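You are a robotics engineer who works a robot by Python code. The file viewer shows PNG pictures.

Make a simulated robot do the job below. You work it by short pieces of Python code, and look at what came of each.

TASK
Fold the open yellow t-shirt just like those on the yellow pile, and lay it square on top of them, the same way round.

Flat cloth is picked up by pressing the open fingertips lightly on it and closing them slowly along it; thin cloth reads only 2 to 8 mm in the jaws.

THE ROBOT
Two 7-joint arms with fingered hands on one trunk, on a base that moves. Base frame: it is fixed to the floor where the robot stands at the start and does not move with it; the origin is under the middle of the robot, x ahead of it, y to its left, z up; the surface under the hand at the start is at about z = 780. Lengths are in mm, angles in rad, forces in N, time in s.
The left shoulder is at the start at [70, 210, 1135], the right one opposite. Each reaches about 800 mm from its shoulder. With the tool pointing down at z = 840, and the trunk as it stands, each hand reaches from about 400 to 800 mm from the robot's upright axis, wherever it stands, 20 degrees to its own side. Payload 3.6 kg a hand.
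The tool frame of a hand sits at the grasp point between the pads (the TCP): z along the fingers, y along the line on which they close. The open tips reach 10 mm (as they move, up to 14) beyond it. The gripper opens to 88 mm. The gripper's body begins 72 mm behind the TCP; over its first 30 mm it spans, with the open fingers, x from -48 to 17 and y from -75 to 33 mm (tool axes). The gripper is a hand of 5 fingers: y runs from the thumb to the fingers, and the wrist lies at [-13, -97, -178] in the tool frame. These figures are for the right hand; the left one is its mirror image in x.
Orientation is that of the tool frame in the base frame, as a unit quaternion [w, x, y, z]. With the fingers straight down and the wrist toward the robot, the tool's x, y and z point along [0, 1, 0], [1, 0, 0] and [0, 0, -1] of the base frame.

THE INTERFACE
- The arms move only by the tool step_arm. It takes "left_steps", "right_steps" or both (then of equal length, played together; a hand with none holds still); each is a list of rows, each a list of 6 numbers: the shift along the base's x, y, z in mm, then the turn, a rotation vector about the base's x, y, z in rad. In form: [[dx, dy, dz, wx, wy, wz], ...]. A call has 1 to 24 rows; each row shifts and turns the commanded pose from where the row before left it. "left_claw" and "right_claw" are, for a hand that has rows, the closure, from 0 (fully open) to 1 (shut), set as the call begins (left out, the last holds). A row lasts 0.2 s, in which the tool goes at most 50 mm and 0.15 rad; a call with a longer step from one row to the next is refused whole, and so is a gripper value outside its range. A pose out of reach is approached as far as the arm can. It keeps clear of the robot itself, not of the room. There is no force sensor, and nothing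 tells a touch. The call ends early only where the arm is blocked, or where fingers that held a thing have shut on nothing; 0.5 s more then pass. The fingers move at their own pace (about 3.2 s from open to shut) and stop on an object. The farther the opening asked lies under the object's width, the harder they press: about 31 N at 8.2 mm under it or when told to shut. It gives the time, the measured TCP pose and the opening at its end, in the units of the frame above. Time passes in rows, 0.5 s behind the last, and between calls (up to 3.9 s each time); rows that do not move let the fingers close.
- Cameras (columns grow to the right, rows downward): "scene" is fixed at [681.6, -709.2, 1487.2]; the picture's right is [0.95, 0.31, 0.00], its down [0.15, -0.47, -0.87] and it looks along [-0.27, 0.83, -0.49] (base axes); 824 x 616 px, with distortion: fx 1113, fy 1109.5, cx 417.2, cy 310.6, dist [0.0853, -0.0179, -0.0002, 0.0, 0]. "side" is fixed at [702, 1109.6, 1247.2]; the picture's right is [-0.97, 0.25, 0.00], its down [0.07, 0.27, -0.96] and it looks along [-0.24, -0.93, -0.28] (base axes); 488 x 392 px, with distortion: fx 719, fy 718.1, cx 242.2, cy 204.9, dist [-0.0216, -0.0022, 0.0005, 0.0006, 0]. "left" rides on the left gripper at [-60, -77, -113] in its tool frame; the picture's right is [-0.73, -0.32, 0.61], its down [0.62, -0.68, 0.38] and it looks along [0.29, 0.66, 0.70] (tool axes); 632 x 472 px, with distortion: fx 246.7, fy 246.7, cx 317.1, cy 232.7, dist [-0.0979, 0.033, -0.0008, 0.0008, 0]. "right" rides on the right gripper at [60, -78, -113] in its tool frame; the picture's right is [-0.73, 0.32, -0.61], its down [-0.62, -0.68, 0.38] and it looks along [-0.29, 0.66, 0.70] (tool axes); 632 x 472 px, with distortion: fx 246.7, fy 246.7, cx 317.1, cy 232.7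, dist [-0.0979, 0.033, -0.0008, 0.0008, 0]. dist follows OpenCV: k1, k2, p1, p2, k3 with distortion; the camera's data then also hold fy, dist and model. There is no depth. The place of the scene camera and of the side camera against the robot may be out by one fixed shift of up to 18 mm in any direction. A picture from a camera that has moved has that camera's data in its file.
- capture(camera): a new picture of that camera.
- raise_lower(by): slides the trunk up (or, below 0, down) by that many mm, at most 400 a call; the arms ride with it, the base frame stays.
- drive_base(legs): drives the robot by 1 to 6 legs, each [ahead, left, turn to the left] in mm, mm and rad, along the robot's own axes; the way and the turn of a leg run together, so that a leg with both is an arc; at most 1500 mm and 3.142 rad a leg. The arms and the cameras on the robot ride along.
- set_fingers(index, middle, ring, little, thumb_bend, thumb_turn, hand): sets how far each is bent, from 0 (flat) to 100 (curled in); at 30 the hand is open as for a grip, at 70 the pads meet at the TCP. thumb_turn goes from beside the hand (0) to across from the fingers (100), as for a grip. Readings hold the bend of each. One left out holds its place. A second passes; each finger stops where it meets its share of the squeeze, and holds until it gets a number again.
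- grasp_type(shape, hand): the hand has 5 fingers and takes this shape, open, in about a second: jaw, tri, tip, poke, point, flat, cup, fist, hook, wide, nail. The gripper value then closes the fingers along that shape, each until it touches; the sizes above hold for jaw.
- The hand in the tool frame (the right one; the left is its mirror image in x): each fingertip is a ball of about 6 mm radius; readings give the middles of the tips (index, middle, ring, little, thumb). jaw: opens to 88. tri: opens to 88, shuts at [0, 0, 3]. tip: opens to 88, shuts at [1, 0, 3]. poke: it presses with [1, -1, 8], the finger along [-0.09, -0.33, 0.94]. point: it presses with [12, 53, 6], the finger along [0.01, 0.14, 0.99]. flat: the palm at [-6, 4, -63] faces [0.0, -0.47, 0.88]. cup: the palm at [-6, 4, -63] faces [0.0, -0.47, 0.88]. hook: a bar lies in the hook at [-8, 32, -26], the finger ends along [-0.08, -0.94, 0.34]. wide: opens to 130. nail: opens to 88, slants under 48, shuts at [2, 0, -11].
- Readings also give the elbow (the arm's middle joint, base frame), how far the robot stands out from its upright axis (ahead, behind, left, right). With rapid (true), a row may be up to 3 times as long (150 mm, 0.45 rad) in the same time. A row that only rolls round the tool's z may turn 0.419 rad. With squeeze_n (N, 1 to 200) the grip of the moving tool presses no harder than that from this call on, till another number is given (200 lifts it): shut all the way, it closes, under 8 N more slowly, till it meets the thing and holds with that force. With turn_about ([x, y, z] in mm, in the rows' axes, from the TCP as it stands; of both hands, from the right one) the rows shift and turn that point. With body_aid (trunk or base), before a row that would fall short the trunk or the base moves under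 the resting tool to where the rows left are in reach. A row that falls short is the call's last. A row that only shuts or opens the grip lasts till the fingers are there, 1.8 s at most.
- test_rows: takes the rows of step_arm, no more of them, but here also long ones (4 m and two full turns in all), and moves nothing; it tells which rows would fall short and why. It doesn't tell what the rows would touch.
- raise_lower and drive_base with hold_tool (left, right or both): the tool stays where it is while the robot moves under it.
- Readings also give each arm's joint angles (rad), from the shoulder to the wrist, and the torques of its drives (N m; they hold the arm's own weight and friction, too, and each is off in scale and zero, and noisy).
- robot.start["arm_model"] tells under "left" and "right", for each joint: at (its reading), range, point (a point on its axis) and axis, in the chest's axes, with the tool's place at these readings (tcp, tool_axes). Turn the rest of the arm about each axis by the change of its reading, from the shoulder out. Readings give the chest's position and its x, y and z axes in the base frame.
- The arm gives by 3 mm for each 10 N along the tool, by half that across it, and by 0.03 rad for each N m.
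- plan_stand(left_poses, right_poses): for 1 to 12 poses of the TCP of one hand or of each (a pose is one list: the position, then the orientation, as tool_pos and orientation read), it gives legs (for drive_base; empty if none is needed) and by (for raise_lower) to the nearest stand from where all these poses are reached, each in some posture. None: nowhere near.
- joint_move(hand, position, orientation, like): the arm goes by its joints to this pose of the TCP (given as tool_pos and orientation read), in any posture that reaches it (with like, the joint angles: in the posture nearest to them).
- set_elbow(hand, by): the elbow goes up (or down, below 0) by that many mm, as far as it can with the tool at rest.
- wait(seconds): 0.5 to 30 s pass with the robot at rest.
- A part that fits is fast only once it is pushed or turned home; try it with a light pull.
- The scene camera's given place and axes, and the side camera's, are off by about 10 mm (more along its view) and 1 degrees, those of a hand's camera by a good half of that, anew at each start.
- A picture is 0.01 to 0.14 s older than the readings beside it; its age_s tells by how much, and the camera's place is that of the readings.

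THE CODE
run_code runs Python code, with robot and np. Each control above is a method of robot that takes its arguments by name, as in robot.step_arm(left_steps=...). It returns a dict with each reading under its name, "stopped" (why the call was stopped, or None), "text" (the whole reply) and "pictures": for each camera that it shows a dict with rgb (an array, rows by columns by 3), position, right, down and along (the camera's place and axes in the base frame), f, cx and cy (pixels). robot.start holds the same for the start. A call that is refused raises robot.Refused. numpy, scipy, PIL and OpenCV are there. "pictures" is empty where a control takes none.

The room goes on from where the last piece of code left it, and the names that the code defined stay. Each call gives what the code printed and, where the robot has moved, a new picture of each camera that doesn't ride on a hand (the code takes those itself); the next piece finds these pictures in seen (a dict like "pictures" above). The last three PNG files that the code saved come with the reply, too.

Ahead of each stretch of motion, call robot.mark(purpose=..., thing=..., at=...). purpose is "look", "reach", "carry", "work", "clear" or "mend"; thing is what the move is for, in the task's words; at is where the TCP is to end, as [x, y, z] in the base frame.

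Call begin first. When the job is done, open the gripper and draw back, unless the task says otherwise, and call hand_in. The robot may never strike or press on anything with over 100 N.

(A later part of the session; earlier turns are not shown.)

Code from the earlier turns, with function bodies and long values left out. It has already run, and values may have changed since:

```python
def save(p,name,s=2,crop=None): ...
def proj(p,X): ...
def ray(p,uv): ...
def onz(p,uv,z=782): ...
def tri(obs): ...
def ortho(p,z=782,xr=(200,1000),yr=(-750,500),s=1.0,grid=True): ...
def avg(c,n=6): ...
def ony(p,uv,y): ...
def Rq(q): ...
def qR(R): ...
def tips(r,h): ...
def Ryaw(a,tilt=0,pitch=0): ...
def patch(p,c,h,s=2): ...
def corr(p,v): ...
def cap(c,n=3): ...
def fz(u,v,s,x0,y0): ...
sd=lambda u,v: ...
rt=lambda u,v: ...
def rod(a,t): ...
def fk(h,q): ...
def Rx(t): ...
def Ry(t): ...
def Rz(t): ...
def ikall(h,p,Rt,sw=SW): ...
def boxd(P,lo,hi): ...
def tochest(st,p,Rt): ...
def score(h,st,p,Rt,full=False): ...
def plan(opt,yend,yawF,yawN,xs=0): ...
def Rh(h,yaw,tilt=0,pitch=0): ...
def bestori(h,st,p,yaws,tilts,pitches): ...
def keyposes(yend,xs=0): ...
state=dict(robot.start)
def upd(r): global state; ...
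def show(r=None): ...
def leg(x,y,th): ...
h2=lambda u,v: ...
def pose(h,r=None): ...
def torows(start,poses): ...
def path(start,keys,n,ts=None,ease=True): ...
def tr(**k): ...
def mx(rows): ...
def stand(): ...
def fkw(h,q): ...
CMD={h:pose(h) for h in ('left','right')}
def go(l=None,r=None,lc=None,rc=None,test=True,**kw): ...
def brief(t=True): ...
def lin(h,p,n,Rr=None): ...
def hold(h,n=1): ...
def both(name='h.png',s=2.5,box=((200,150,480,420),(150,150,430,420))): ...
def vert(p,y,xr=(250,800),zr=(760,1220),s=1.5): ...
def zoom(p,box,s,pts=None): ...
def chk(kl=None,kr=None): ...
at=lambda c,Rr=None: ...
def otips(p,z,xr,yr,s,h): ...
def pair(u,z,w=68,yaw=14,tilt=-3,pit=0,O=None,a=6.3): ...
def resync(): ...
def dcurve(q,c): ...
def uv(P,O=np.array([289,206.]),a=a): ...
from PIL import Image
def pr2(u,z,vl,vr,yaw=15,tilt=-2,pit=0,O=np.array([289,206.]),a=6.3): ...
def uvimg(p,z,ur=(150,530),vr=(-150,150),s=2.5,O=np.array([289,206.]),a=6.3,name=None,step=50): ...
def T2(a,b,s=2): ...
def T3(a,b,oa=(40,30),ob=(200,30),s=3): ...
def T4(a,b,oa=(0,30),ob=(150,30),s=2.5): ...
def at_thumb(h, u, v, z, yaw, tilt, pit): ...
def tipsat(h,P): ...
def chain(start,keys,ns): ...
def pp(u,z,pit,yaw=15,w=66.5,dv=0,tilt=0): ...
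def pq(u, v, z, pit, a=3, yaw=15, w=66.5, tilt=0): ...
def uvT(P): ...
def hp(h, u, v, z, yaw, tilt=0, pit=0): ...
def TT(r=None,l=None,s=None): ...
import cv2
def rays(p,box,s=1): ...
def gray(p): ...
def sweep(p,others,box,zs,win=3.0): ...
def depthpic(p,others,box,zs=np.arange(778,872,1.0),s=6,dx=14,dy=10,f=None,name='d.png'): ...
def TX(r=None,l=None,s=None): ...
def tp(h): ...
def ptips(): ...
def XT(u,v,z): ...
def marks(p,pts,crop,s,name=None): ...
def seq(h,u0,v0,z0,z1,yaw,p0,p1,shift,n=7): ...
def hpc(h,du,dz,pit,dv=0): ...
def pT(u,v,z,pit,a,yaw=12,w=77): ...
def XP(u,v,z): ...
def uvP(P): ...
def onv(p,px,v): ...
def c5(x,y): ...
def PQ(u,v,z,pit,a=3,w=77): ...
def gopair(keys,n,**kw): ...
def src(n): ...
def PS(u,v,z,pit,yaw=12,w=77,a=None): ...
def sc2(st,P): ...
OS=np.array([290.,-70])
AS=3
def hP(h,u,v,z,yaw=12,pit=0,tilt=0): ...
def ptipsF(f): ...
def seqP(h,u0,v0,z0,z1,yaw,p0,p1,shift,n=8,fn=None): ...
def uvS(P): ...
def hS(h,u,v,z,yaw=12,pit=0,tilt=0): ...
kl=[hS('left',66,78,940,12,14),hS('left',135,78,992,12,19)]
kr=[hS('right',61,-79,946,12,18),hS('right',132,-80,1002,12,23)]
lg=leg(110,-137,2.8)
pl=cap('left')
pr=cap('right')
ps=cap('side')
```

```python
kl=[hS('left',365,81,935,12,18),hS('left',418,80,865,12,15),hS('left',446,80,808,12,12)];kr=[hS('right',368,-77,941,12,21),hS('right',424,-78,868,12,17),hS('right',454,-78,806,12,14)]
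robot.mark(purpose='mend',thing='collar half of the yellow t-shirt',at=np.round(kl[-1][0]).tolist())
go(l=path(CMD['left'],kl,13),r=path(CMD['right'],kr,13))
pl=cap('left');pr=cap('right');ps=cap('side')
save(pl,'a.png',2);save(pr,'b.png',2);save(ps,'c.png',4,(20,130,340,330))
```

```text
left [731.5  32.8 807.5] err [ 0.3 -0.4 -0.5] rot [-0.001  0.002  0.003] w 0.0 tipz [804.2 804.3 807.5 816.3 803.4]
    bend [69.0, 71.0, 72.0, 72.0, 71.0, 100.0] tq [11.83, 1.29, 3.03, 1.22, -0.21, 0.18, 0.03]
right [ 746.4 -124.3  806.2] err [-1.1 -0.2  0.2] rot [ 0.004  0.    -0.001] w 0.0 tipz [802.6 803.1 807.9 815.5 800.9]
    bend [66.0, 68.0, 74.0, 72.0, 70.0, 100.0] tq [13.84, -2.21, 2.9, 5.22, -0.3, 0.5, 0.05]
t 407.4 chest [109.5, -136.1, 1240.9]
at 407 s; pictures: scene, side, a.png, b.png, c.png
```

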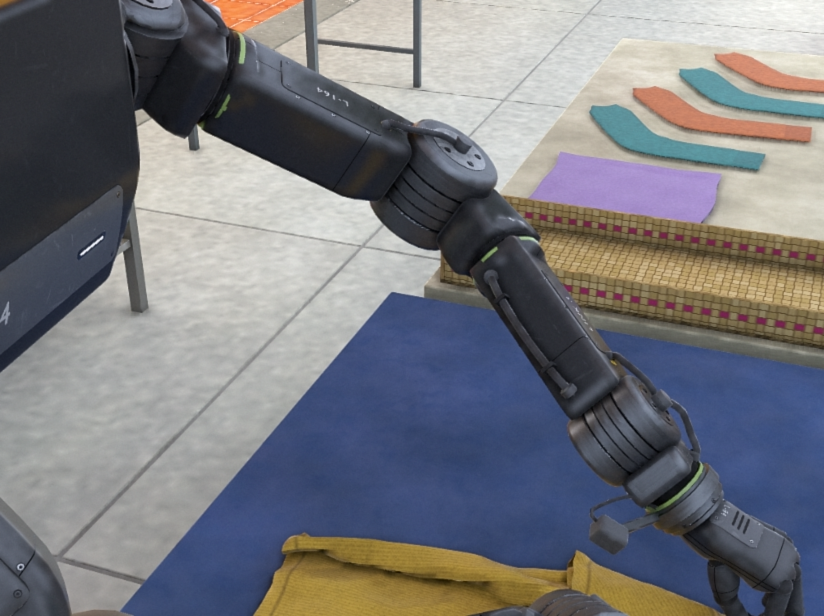

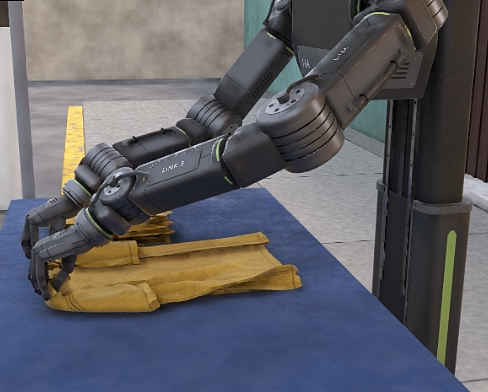

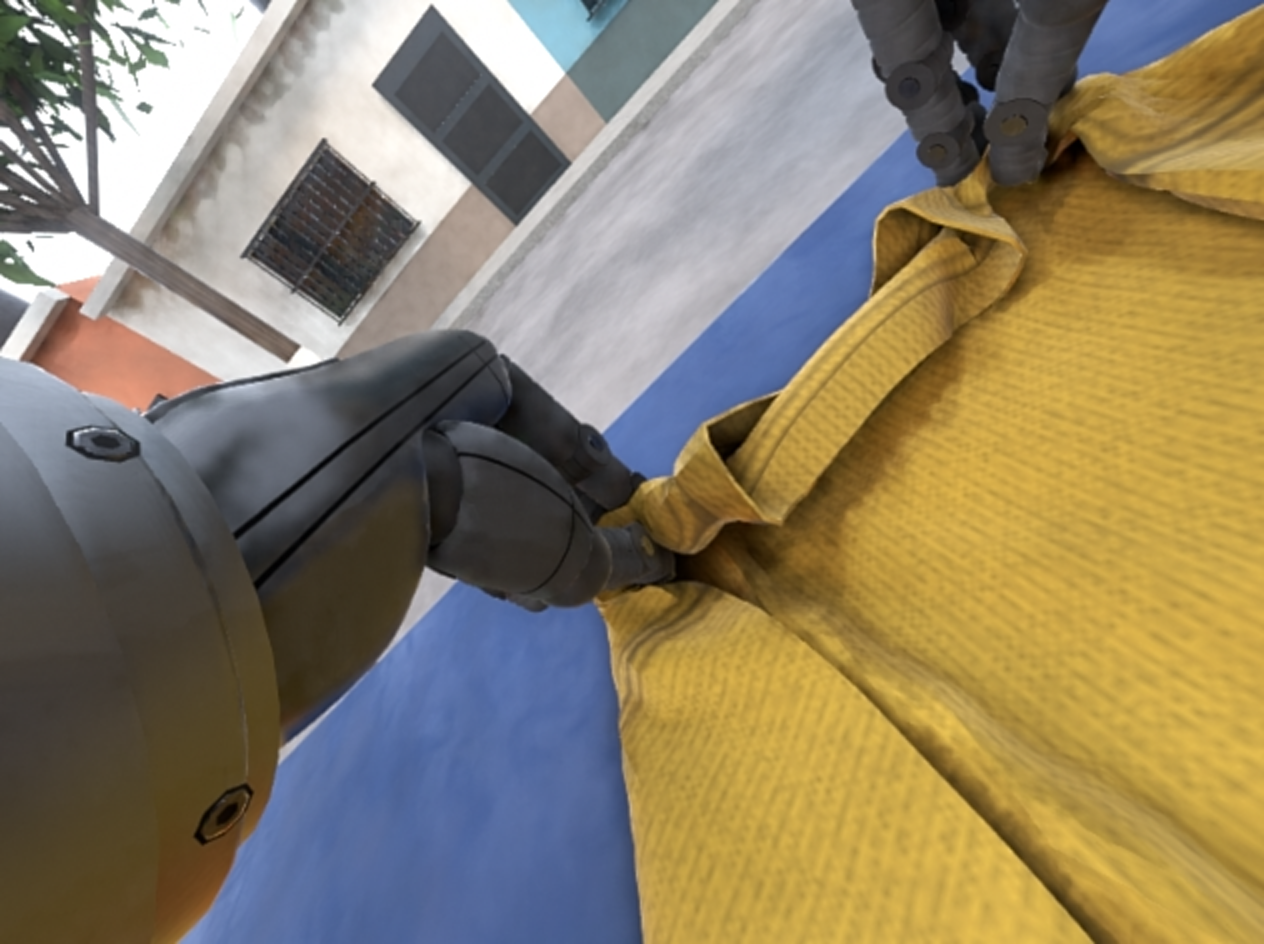

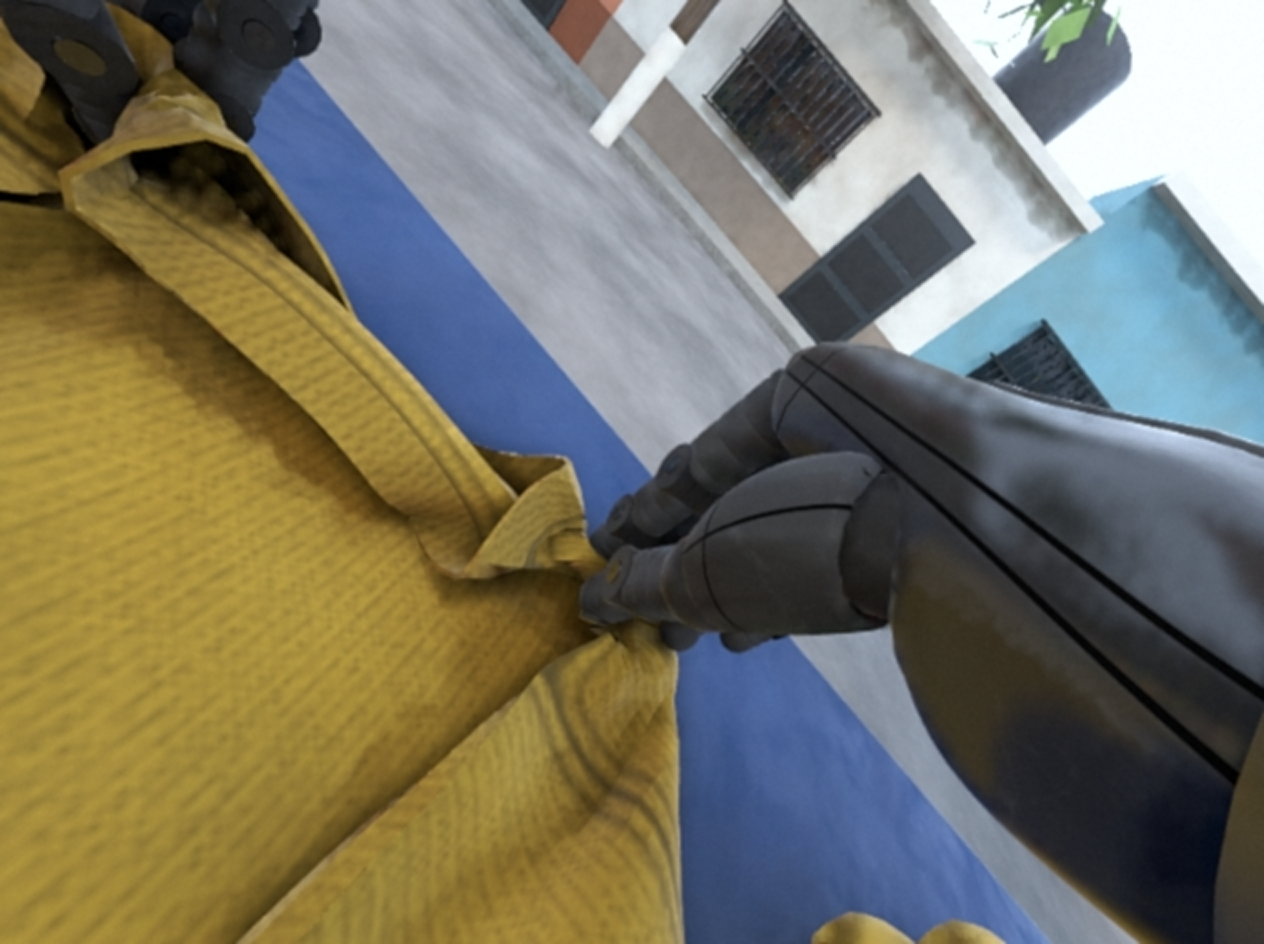

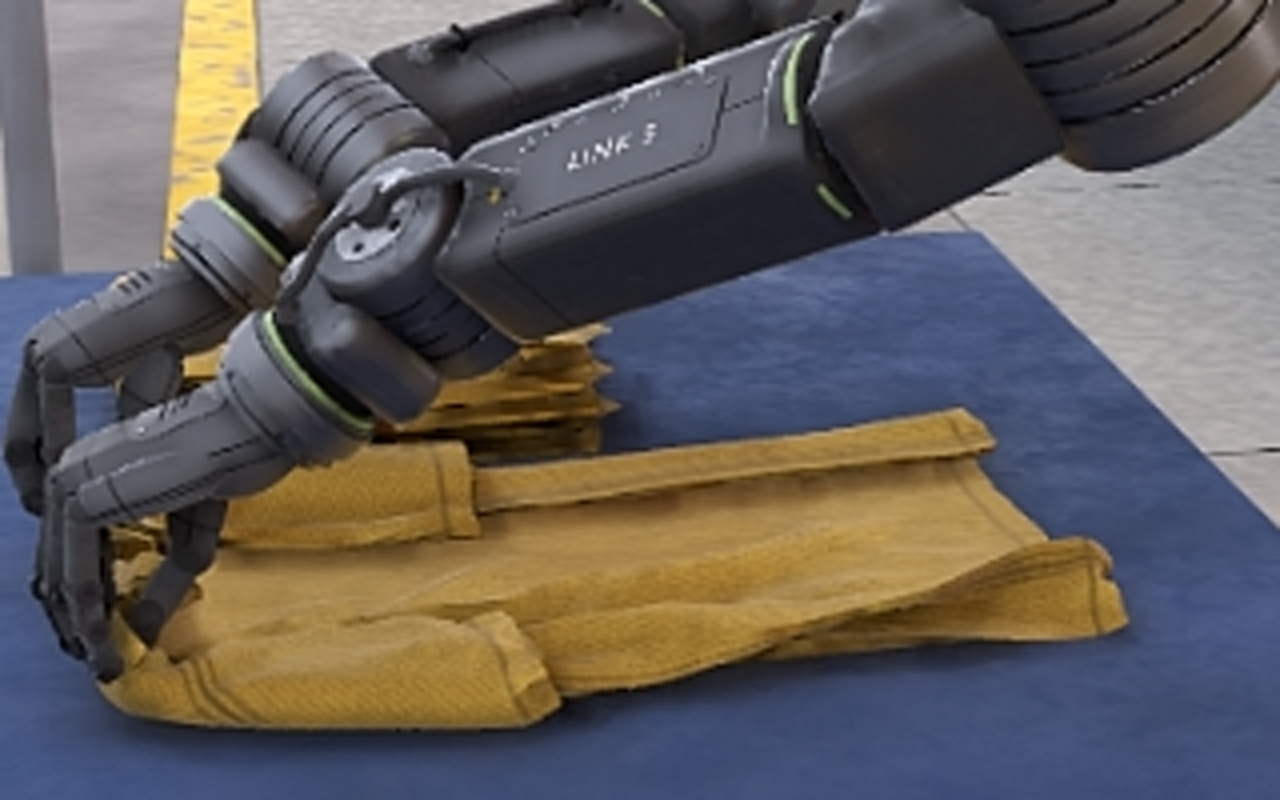

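```python
kl=[hS('left',452,80,800,12,14),hS('left',482,79,802,12,18)];kr=[hS('right',459,-78,798,12,16),hS('right',486,-77,800,12,20)]
robot.mark(purpose='clear',thing='shoulders of the yellow t-shirt',at=np.round(kl[-1][0]).tolist())
go(l=chain(CMD['left'],kl,[3,5]),r=chain(CMD['right'],kr,[3,5]),lc=0.72,rc=0.72)
kl=[hS('left',480,82,835,12,18),hS('left',400,95,905,14,8),hS('left',300,100,925,16,0)];kr=[hS('right',483,-80,835,12,20),hS('right',400,-95,905,14,8),hS('right',300,-100,925,16,0)]
robot.mark(purpose='mend',thing='sleeves of the yellow t-shirt',at=np.round(kl[-1][0]).tolist())
Ls=path(CMD['left'],kl,13);Rs=path(CMD['right'],kr,13);print(chk(Ls,Rs))
go(l=Ls,r=Rs)
pl=cap('left');pr=cap('right');ps=cap('side');pc=cap('scene')
save(pl,'a.png',2);save(pr,'b.png',2);save(ps,'c.png',4,(10,130,330,330))
```

```text
left [767.9  33.8 801.7] err [ 0.7 -0.3 -0.3] rot [0.001 0.002 0.001] w 26.0 tipz [804.5 804.5 808.  818.6 793.9]
    bend [59.0, 59.0, 59.0, 59.0, 58.0, 100.0] tq [11.59, 1.15, 2.69, 1.41, -0.21, 0.37, 0.1]
right [ 778.4 -121.4  800.2] err [-1.   0.1  0.2] rot [ 0.002  0.005 -0.001] w 24.5 tipz [803.  802.7 805.7 816.2 791.6]
    bend [59.0, 59.0, 59.0, 59.0, 59.0, 100.0] tq [13.43, -2.69, 2.19, 5.04, -0.31, 0.6, 0.0]
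t 409.8 chest [109.7, -136.1, 1240.9]
every row is in reach
left [584.9  44.9 924.4] err [ 0.5 -0.7 -0.6] rot [ 0.003 -0.    -0.001] w 26.0 tipz [921.3 921.5 925.  935.8 922.3]
    bend [59.0, 59.0, 59.0, 59.0, 58.0, 100.0] tq [9.54, 1.97, 3.33, 1.32, -0.2, 0.37, 0.05]
right [ 593.8 -154.4  925.9] err [-1.  -0.2  0.9] rot [ 0.001  0.002 -0.001] w 24.2 tipz [922.4 922.3 925.1 935.8 923.4]
    bend [59.0, 59.0, 59.0, 59.0, 59.0, 100.0] tq [12.59, 0.58, 4.93, 2.96, -0.27, 0.34, -0.03]
t 412.9 chest [109.2, -136.3, 1240.9]
at 413 s; pictures: scene, side, a.png, b.png, c.png
```

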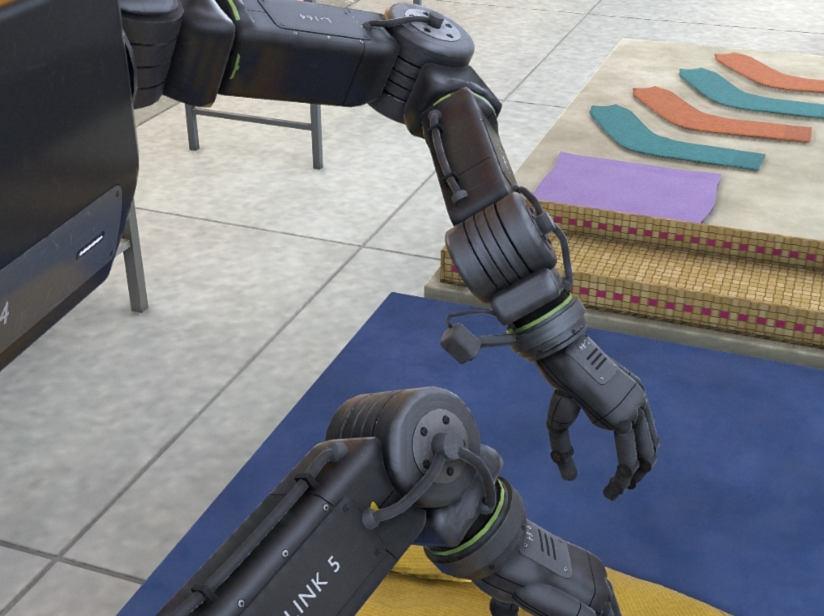

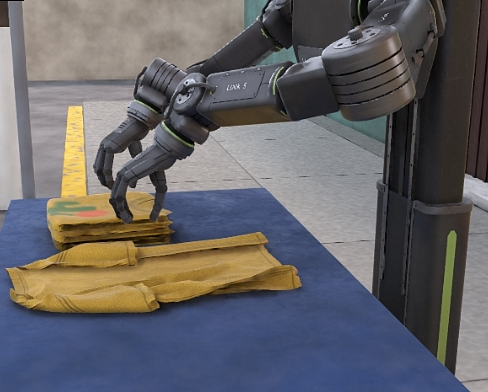

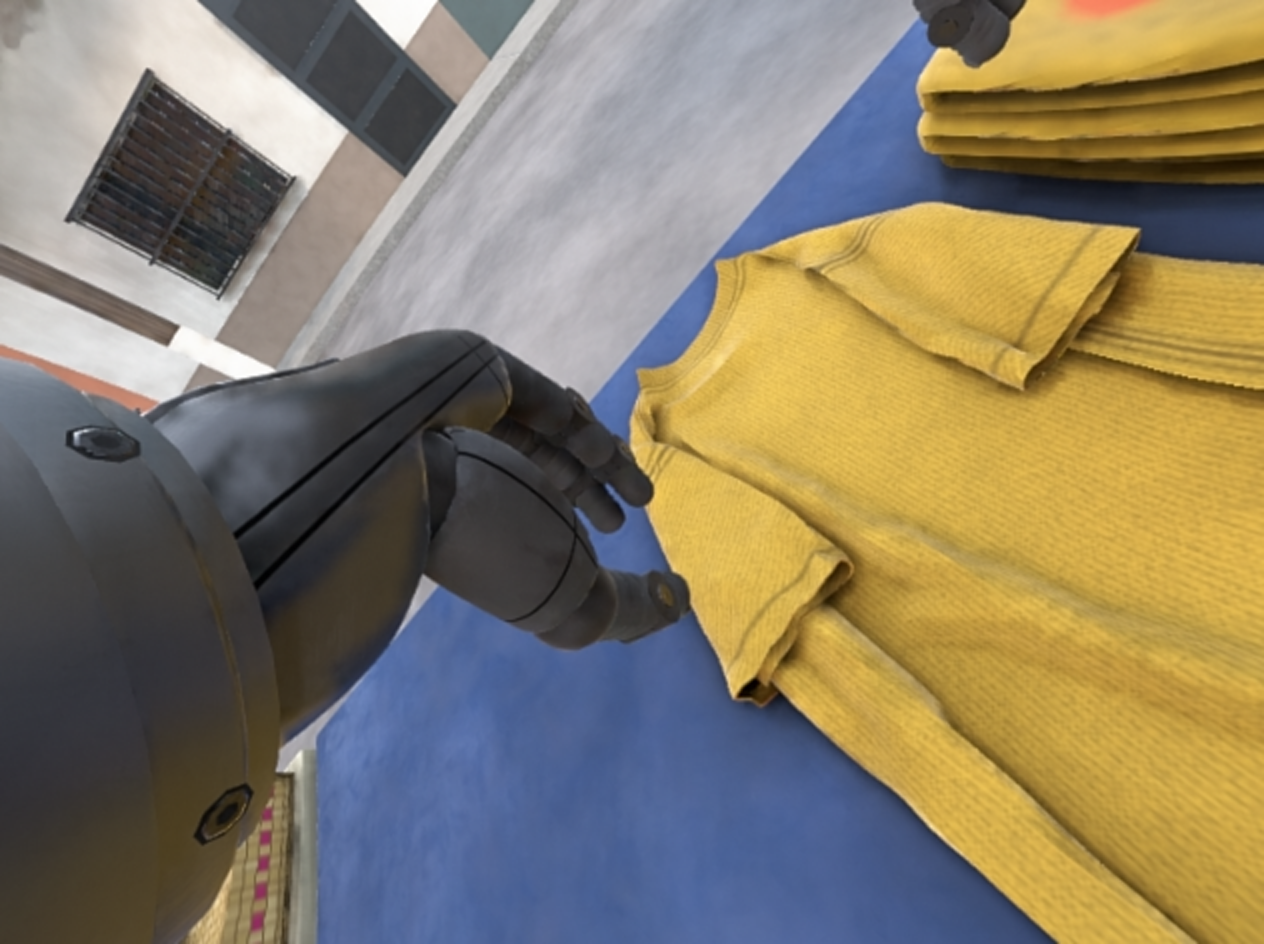

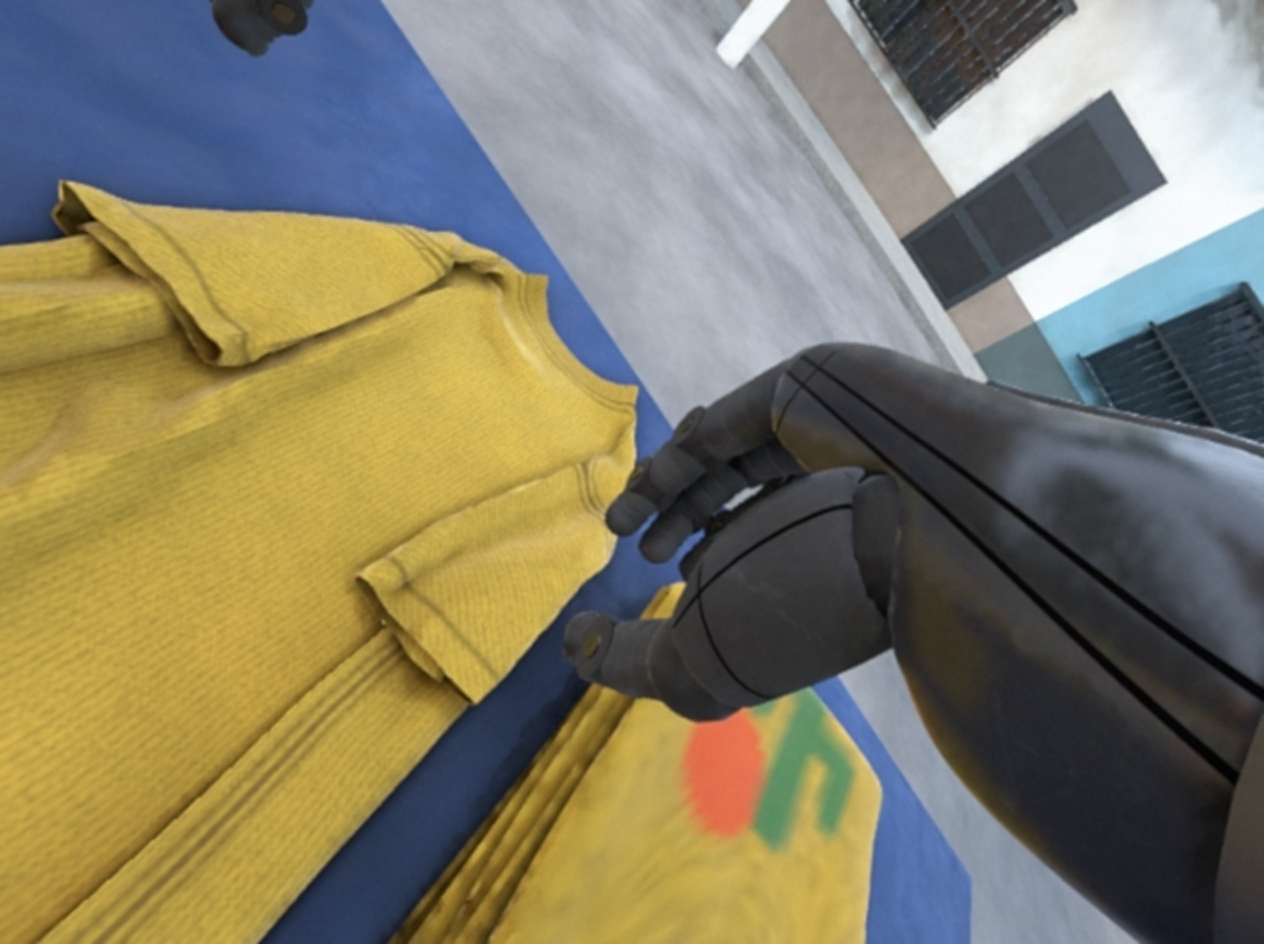

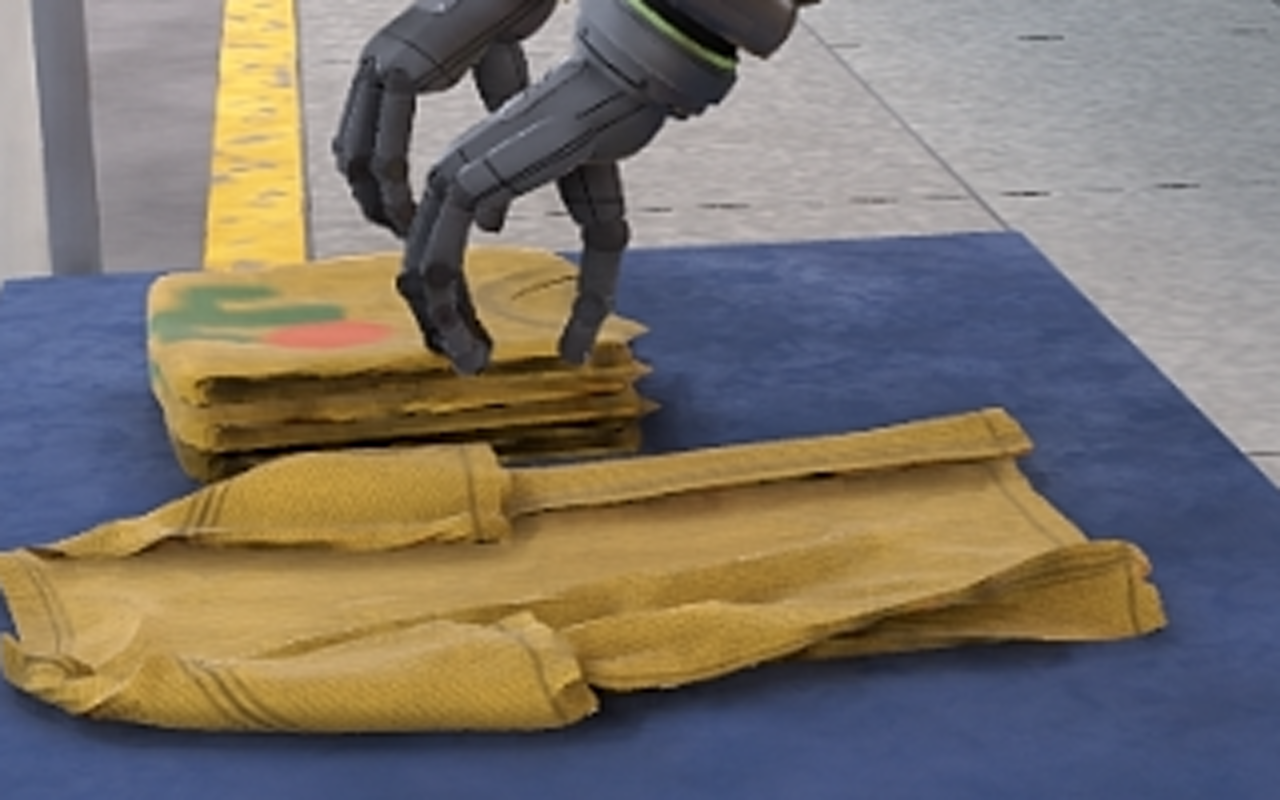

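```python
kw=dict(ur=(0,560),vr=(-180,180),s=1.75,O=OS,a=AS,step=50)
Image.fromarray(np.hstack([uvimg(pl,792,**kw),uvimg(pr,792,**kw),uvimg(ps,790,**kw)])).save('a.png')
Z,Q,P=depthpic(pl,[pr],(305,170,560,470),zs=np.arange(778,850,1.0),s=4,dx=16,dy=12,f=uvS,name='b.png')
Z,Q,P=depthpic(pr,[pl],(60,200,340,470),zs=np.arange(778,850,1.0),s=4,dx=16,dy=12,f=uvS,name='c.png')
```

```text
at 413 s; pictures: a.png, b.png, c.png
```

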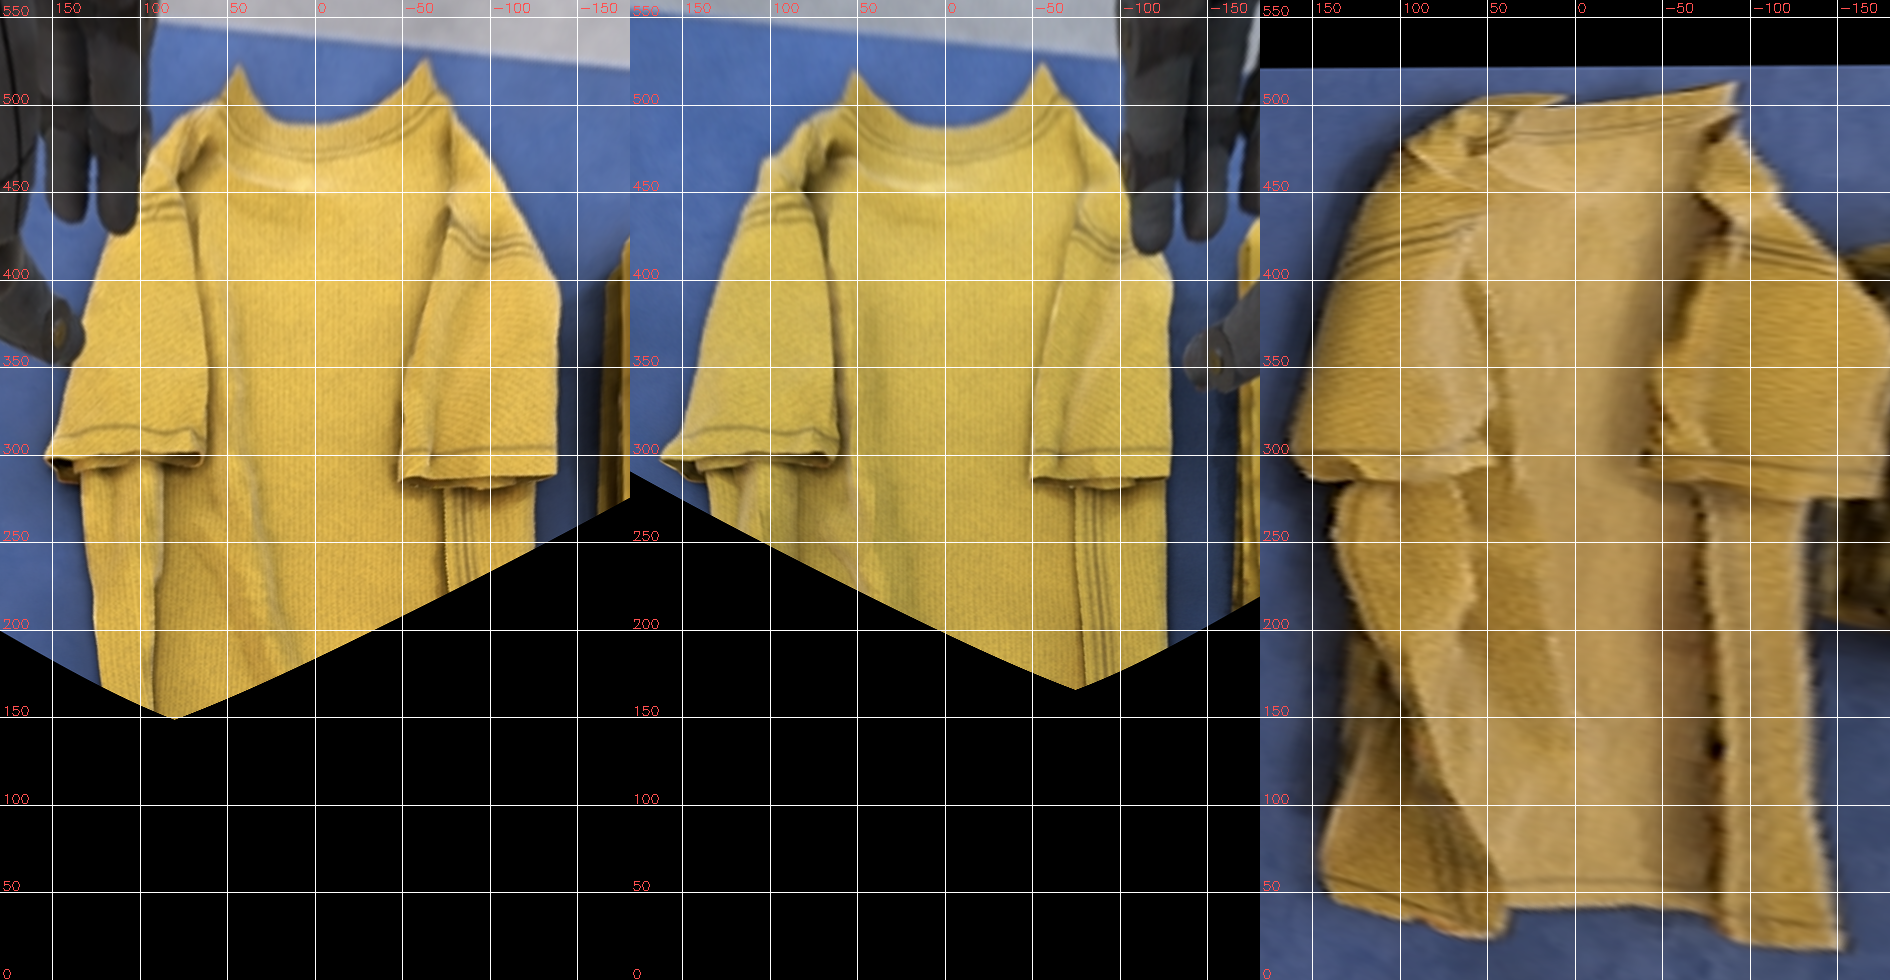

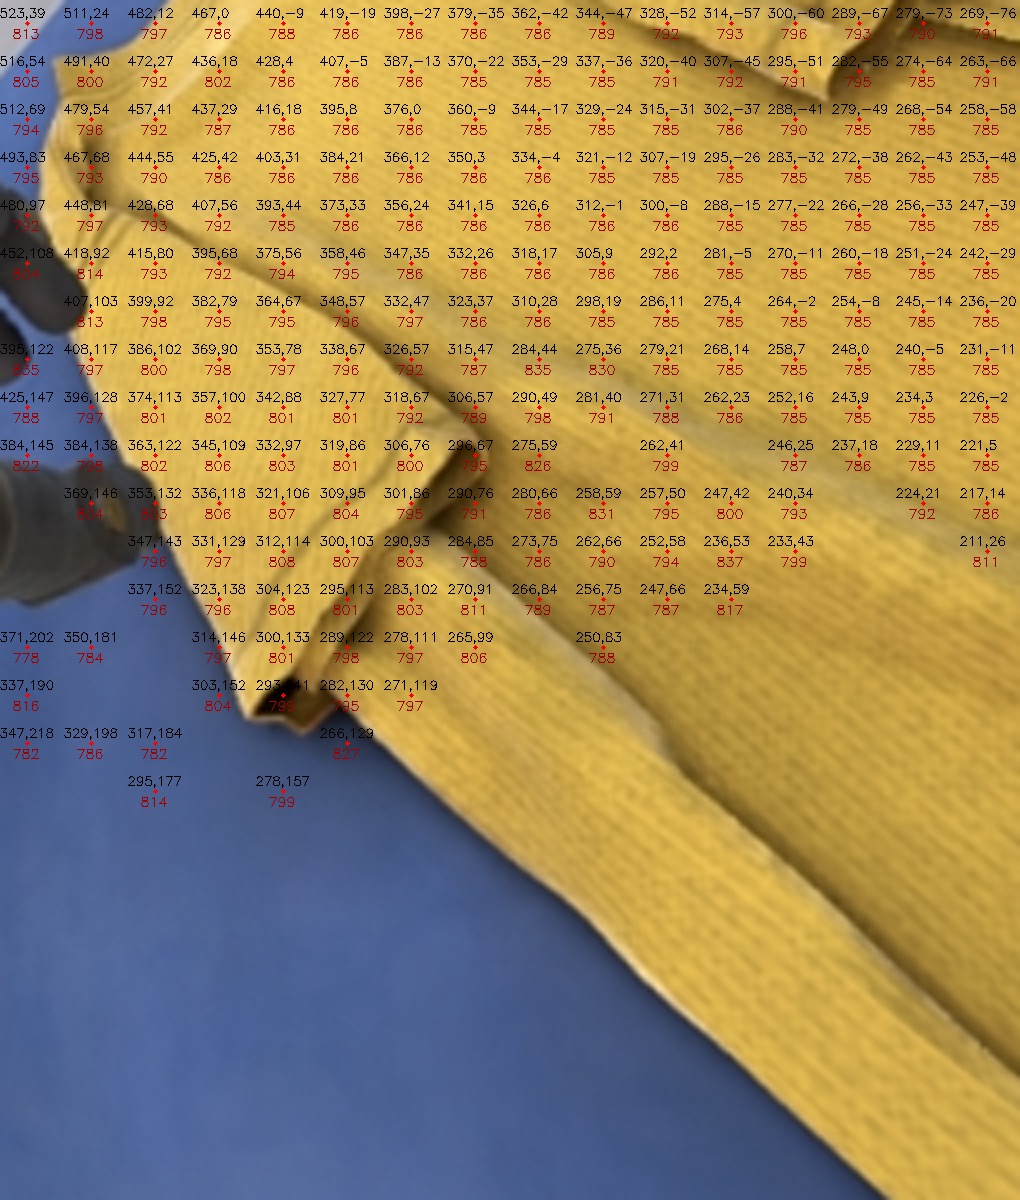

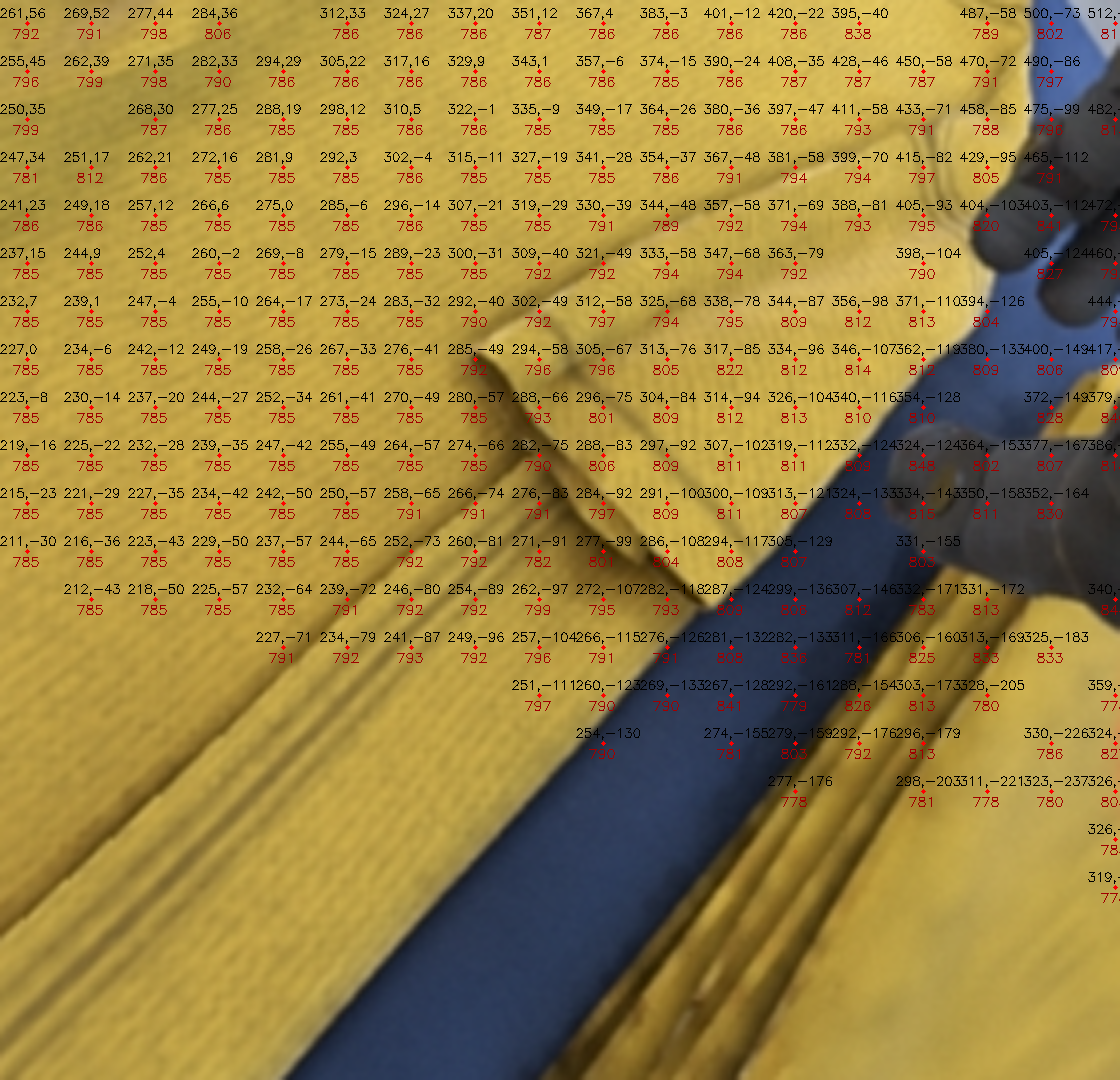

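```python
GL=hS('left',312,73,796,82,0); GR=hS('right',303,-60,795,82,0)
kl=[hS('left',310,80,850,70,0),GL];kr=[hS('right',302,-68,850,70,0),GR]
kl2=[hS('left',335,95,870,65,5),hS('left',385,140,935,50,10)];kr2=[hS('right',330,-90,870,65,5),hS('right',385,-145,935,50,10)]
kr3=[hS('right',370,-60,945,45,8),hS('right',345,20,870,40,5),hS('right',350,42,815,35,3),hS('right',383,68,803,25,3)]
Ls=path(CMD['left'],kl,8);Rs=path(CMD['right'],kr,8)
print(chk(Ls,Rs))
print(chk(kl+kl2+[kl2[-1]]*4,kr+kr2+kr3))
kl3=[hS('left',370,55,950,45,8),hS('left',348,-30,875,40,5),hS('left',353,-52,820,35,3),hS('left',385,-80,808,25,3)]
print(chk(kl+kl2+kl3,kr+kr2+[hS('right',330,-220,930,30,0)]*4))
```

```text
every row is in reach
every row is in reach
every row is in reach
at 413 s; pictures: scene, side
```

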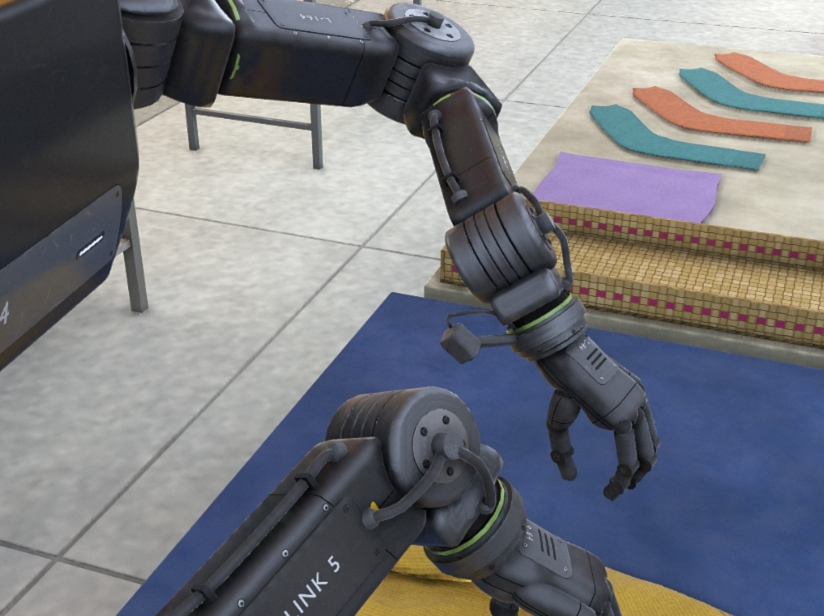

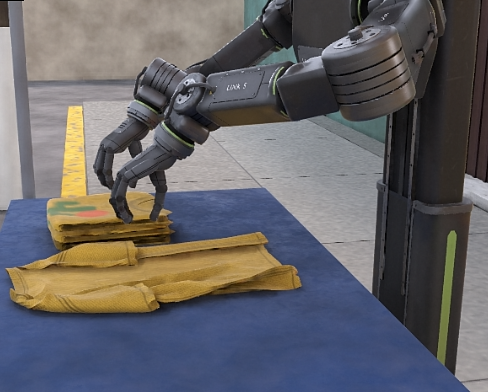

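```python
kl=[hS('left',309,82,870,60,0),hS('left',312,73,818,82,0)];kr=[hS('right',302,-72,870,60,0),hS('right',303,-60,820,82,0)]
robot.mark(purpose='mend',thing='sleeves of the yellow t-shirt',at=np.round(GL[0]).tolist())
go(l=path(CMD['left'],kl,12),r=path(CMD['right'],kr,12),lc=0.65,rc=0.65)
ptipsF(uvS)
pl=cap('left');pr=cap('right');ps=cap('side');pc=cap('scene')
def tipimg(p,z,ur,vr,s,step=25):
    im=uvimg(p,z,ur,vr,s,OS,AS,step=step)
    for h in ('left','right'):
        for t in tips(state,h):
            u_,v_=uvS(t); cv2.circle(im,(int((vr[1]-v_)*s),int((ur[1]-u_)*s)),int(6*s),(255,0,0),1)
    return im
Image.fromarray(np.hstack([tipimg(pl,795,(230,400),(-20,170),4),tipimg(pr,793,(230,400),(-160,30),4)])).save('a.png')
save(pl,'b.png',1.6);save(pr,'c.png',1.6)
```

```text
left [598.2  19.1 817.7] err [ 0.4 -0.1 -0.3] rot [0.002 0.004 0.002] w 31.0 tipz [814.3 814.1 817.9 828.4 815.7]
    bend [56.0, 56.0, 56.0, 56.0, 56.0, 100.0] tq [11.16, 1.33, 3.2, 1.38, 0.16, 0.4, 0.13]
right [ 594.8 -114.4  820.7] err [-0.9 -0.3  0.7] rot [-0.006  0.004 -0.001] w 29.5 tipz [817.9 817.1 820.9 830.7 818.1]
    bend [56.0, 56.0, 56.0, 56.0, 57.0, 100.0] tq [12.72, -0.65, 5.86, 2.94, 0.28, 0.38, -0.02]
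t 415.9 chest [109.6, -136.3, 1240.9]
left [(310.4, 50.3, 814.3), (324.2, 52.8, 814.1), (338.9, 54.5, 817.9), (350.1, 55.2, 828.4), (309.6, 94.4, 815.7)]
right [(299.8, -40.0, 817.9), (313.6, -41.3, 817.1), (327.7, -41.6, 820.9), (340.5, -42.4, 830.7), (298.4, -82.3, 818.1)]
at 416 s; pictures: scene, side, a.png, b.png, c.png
```

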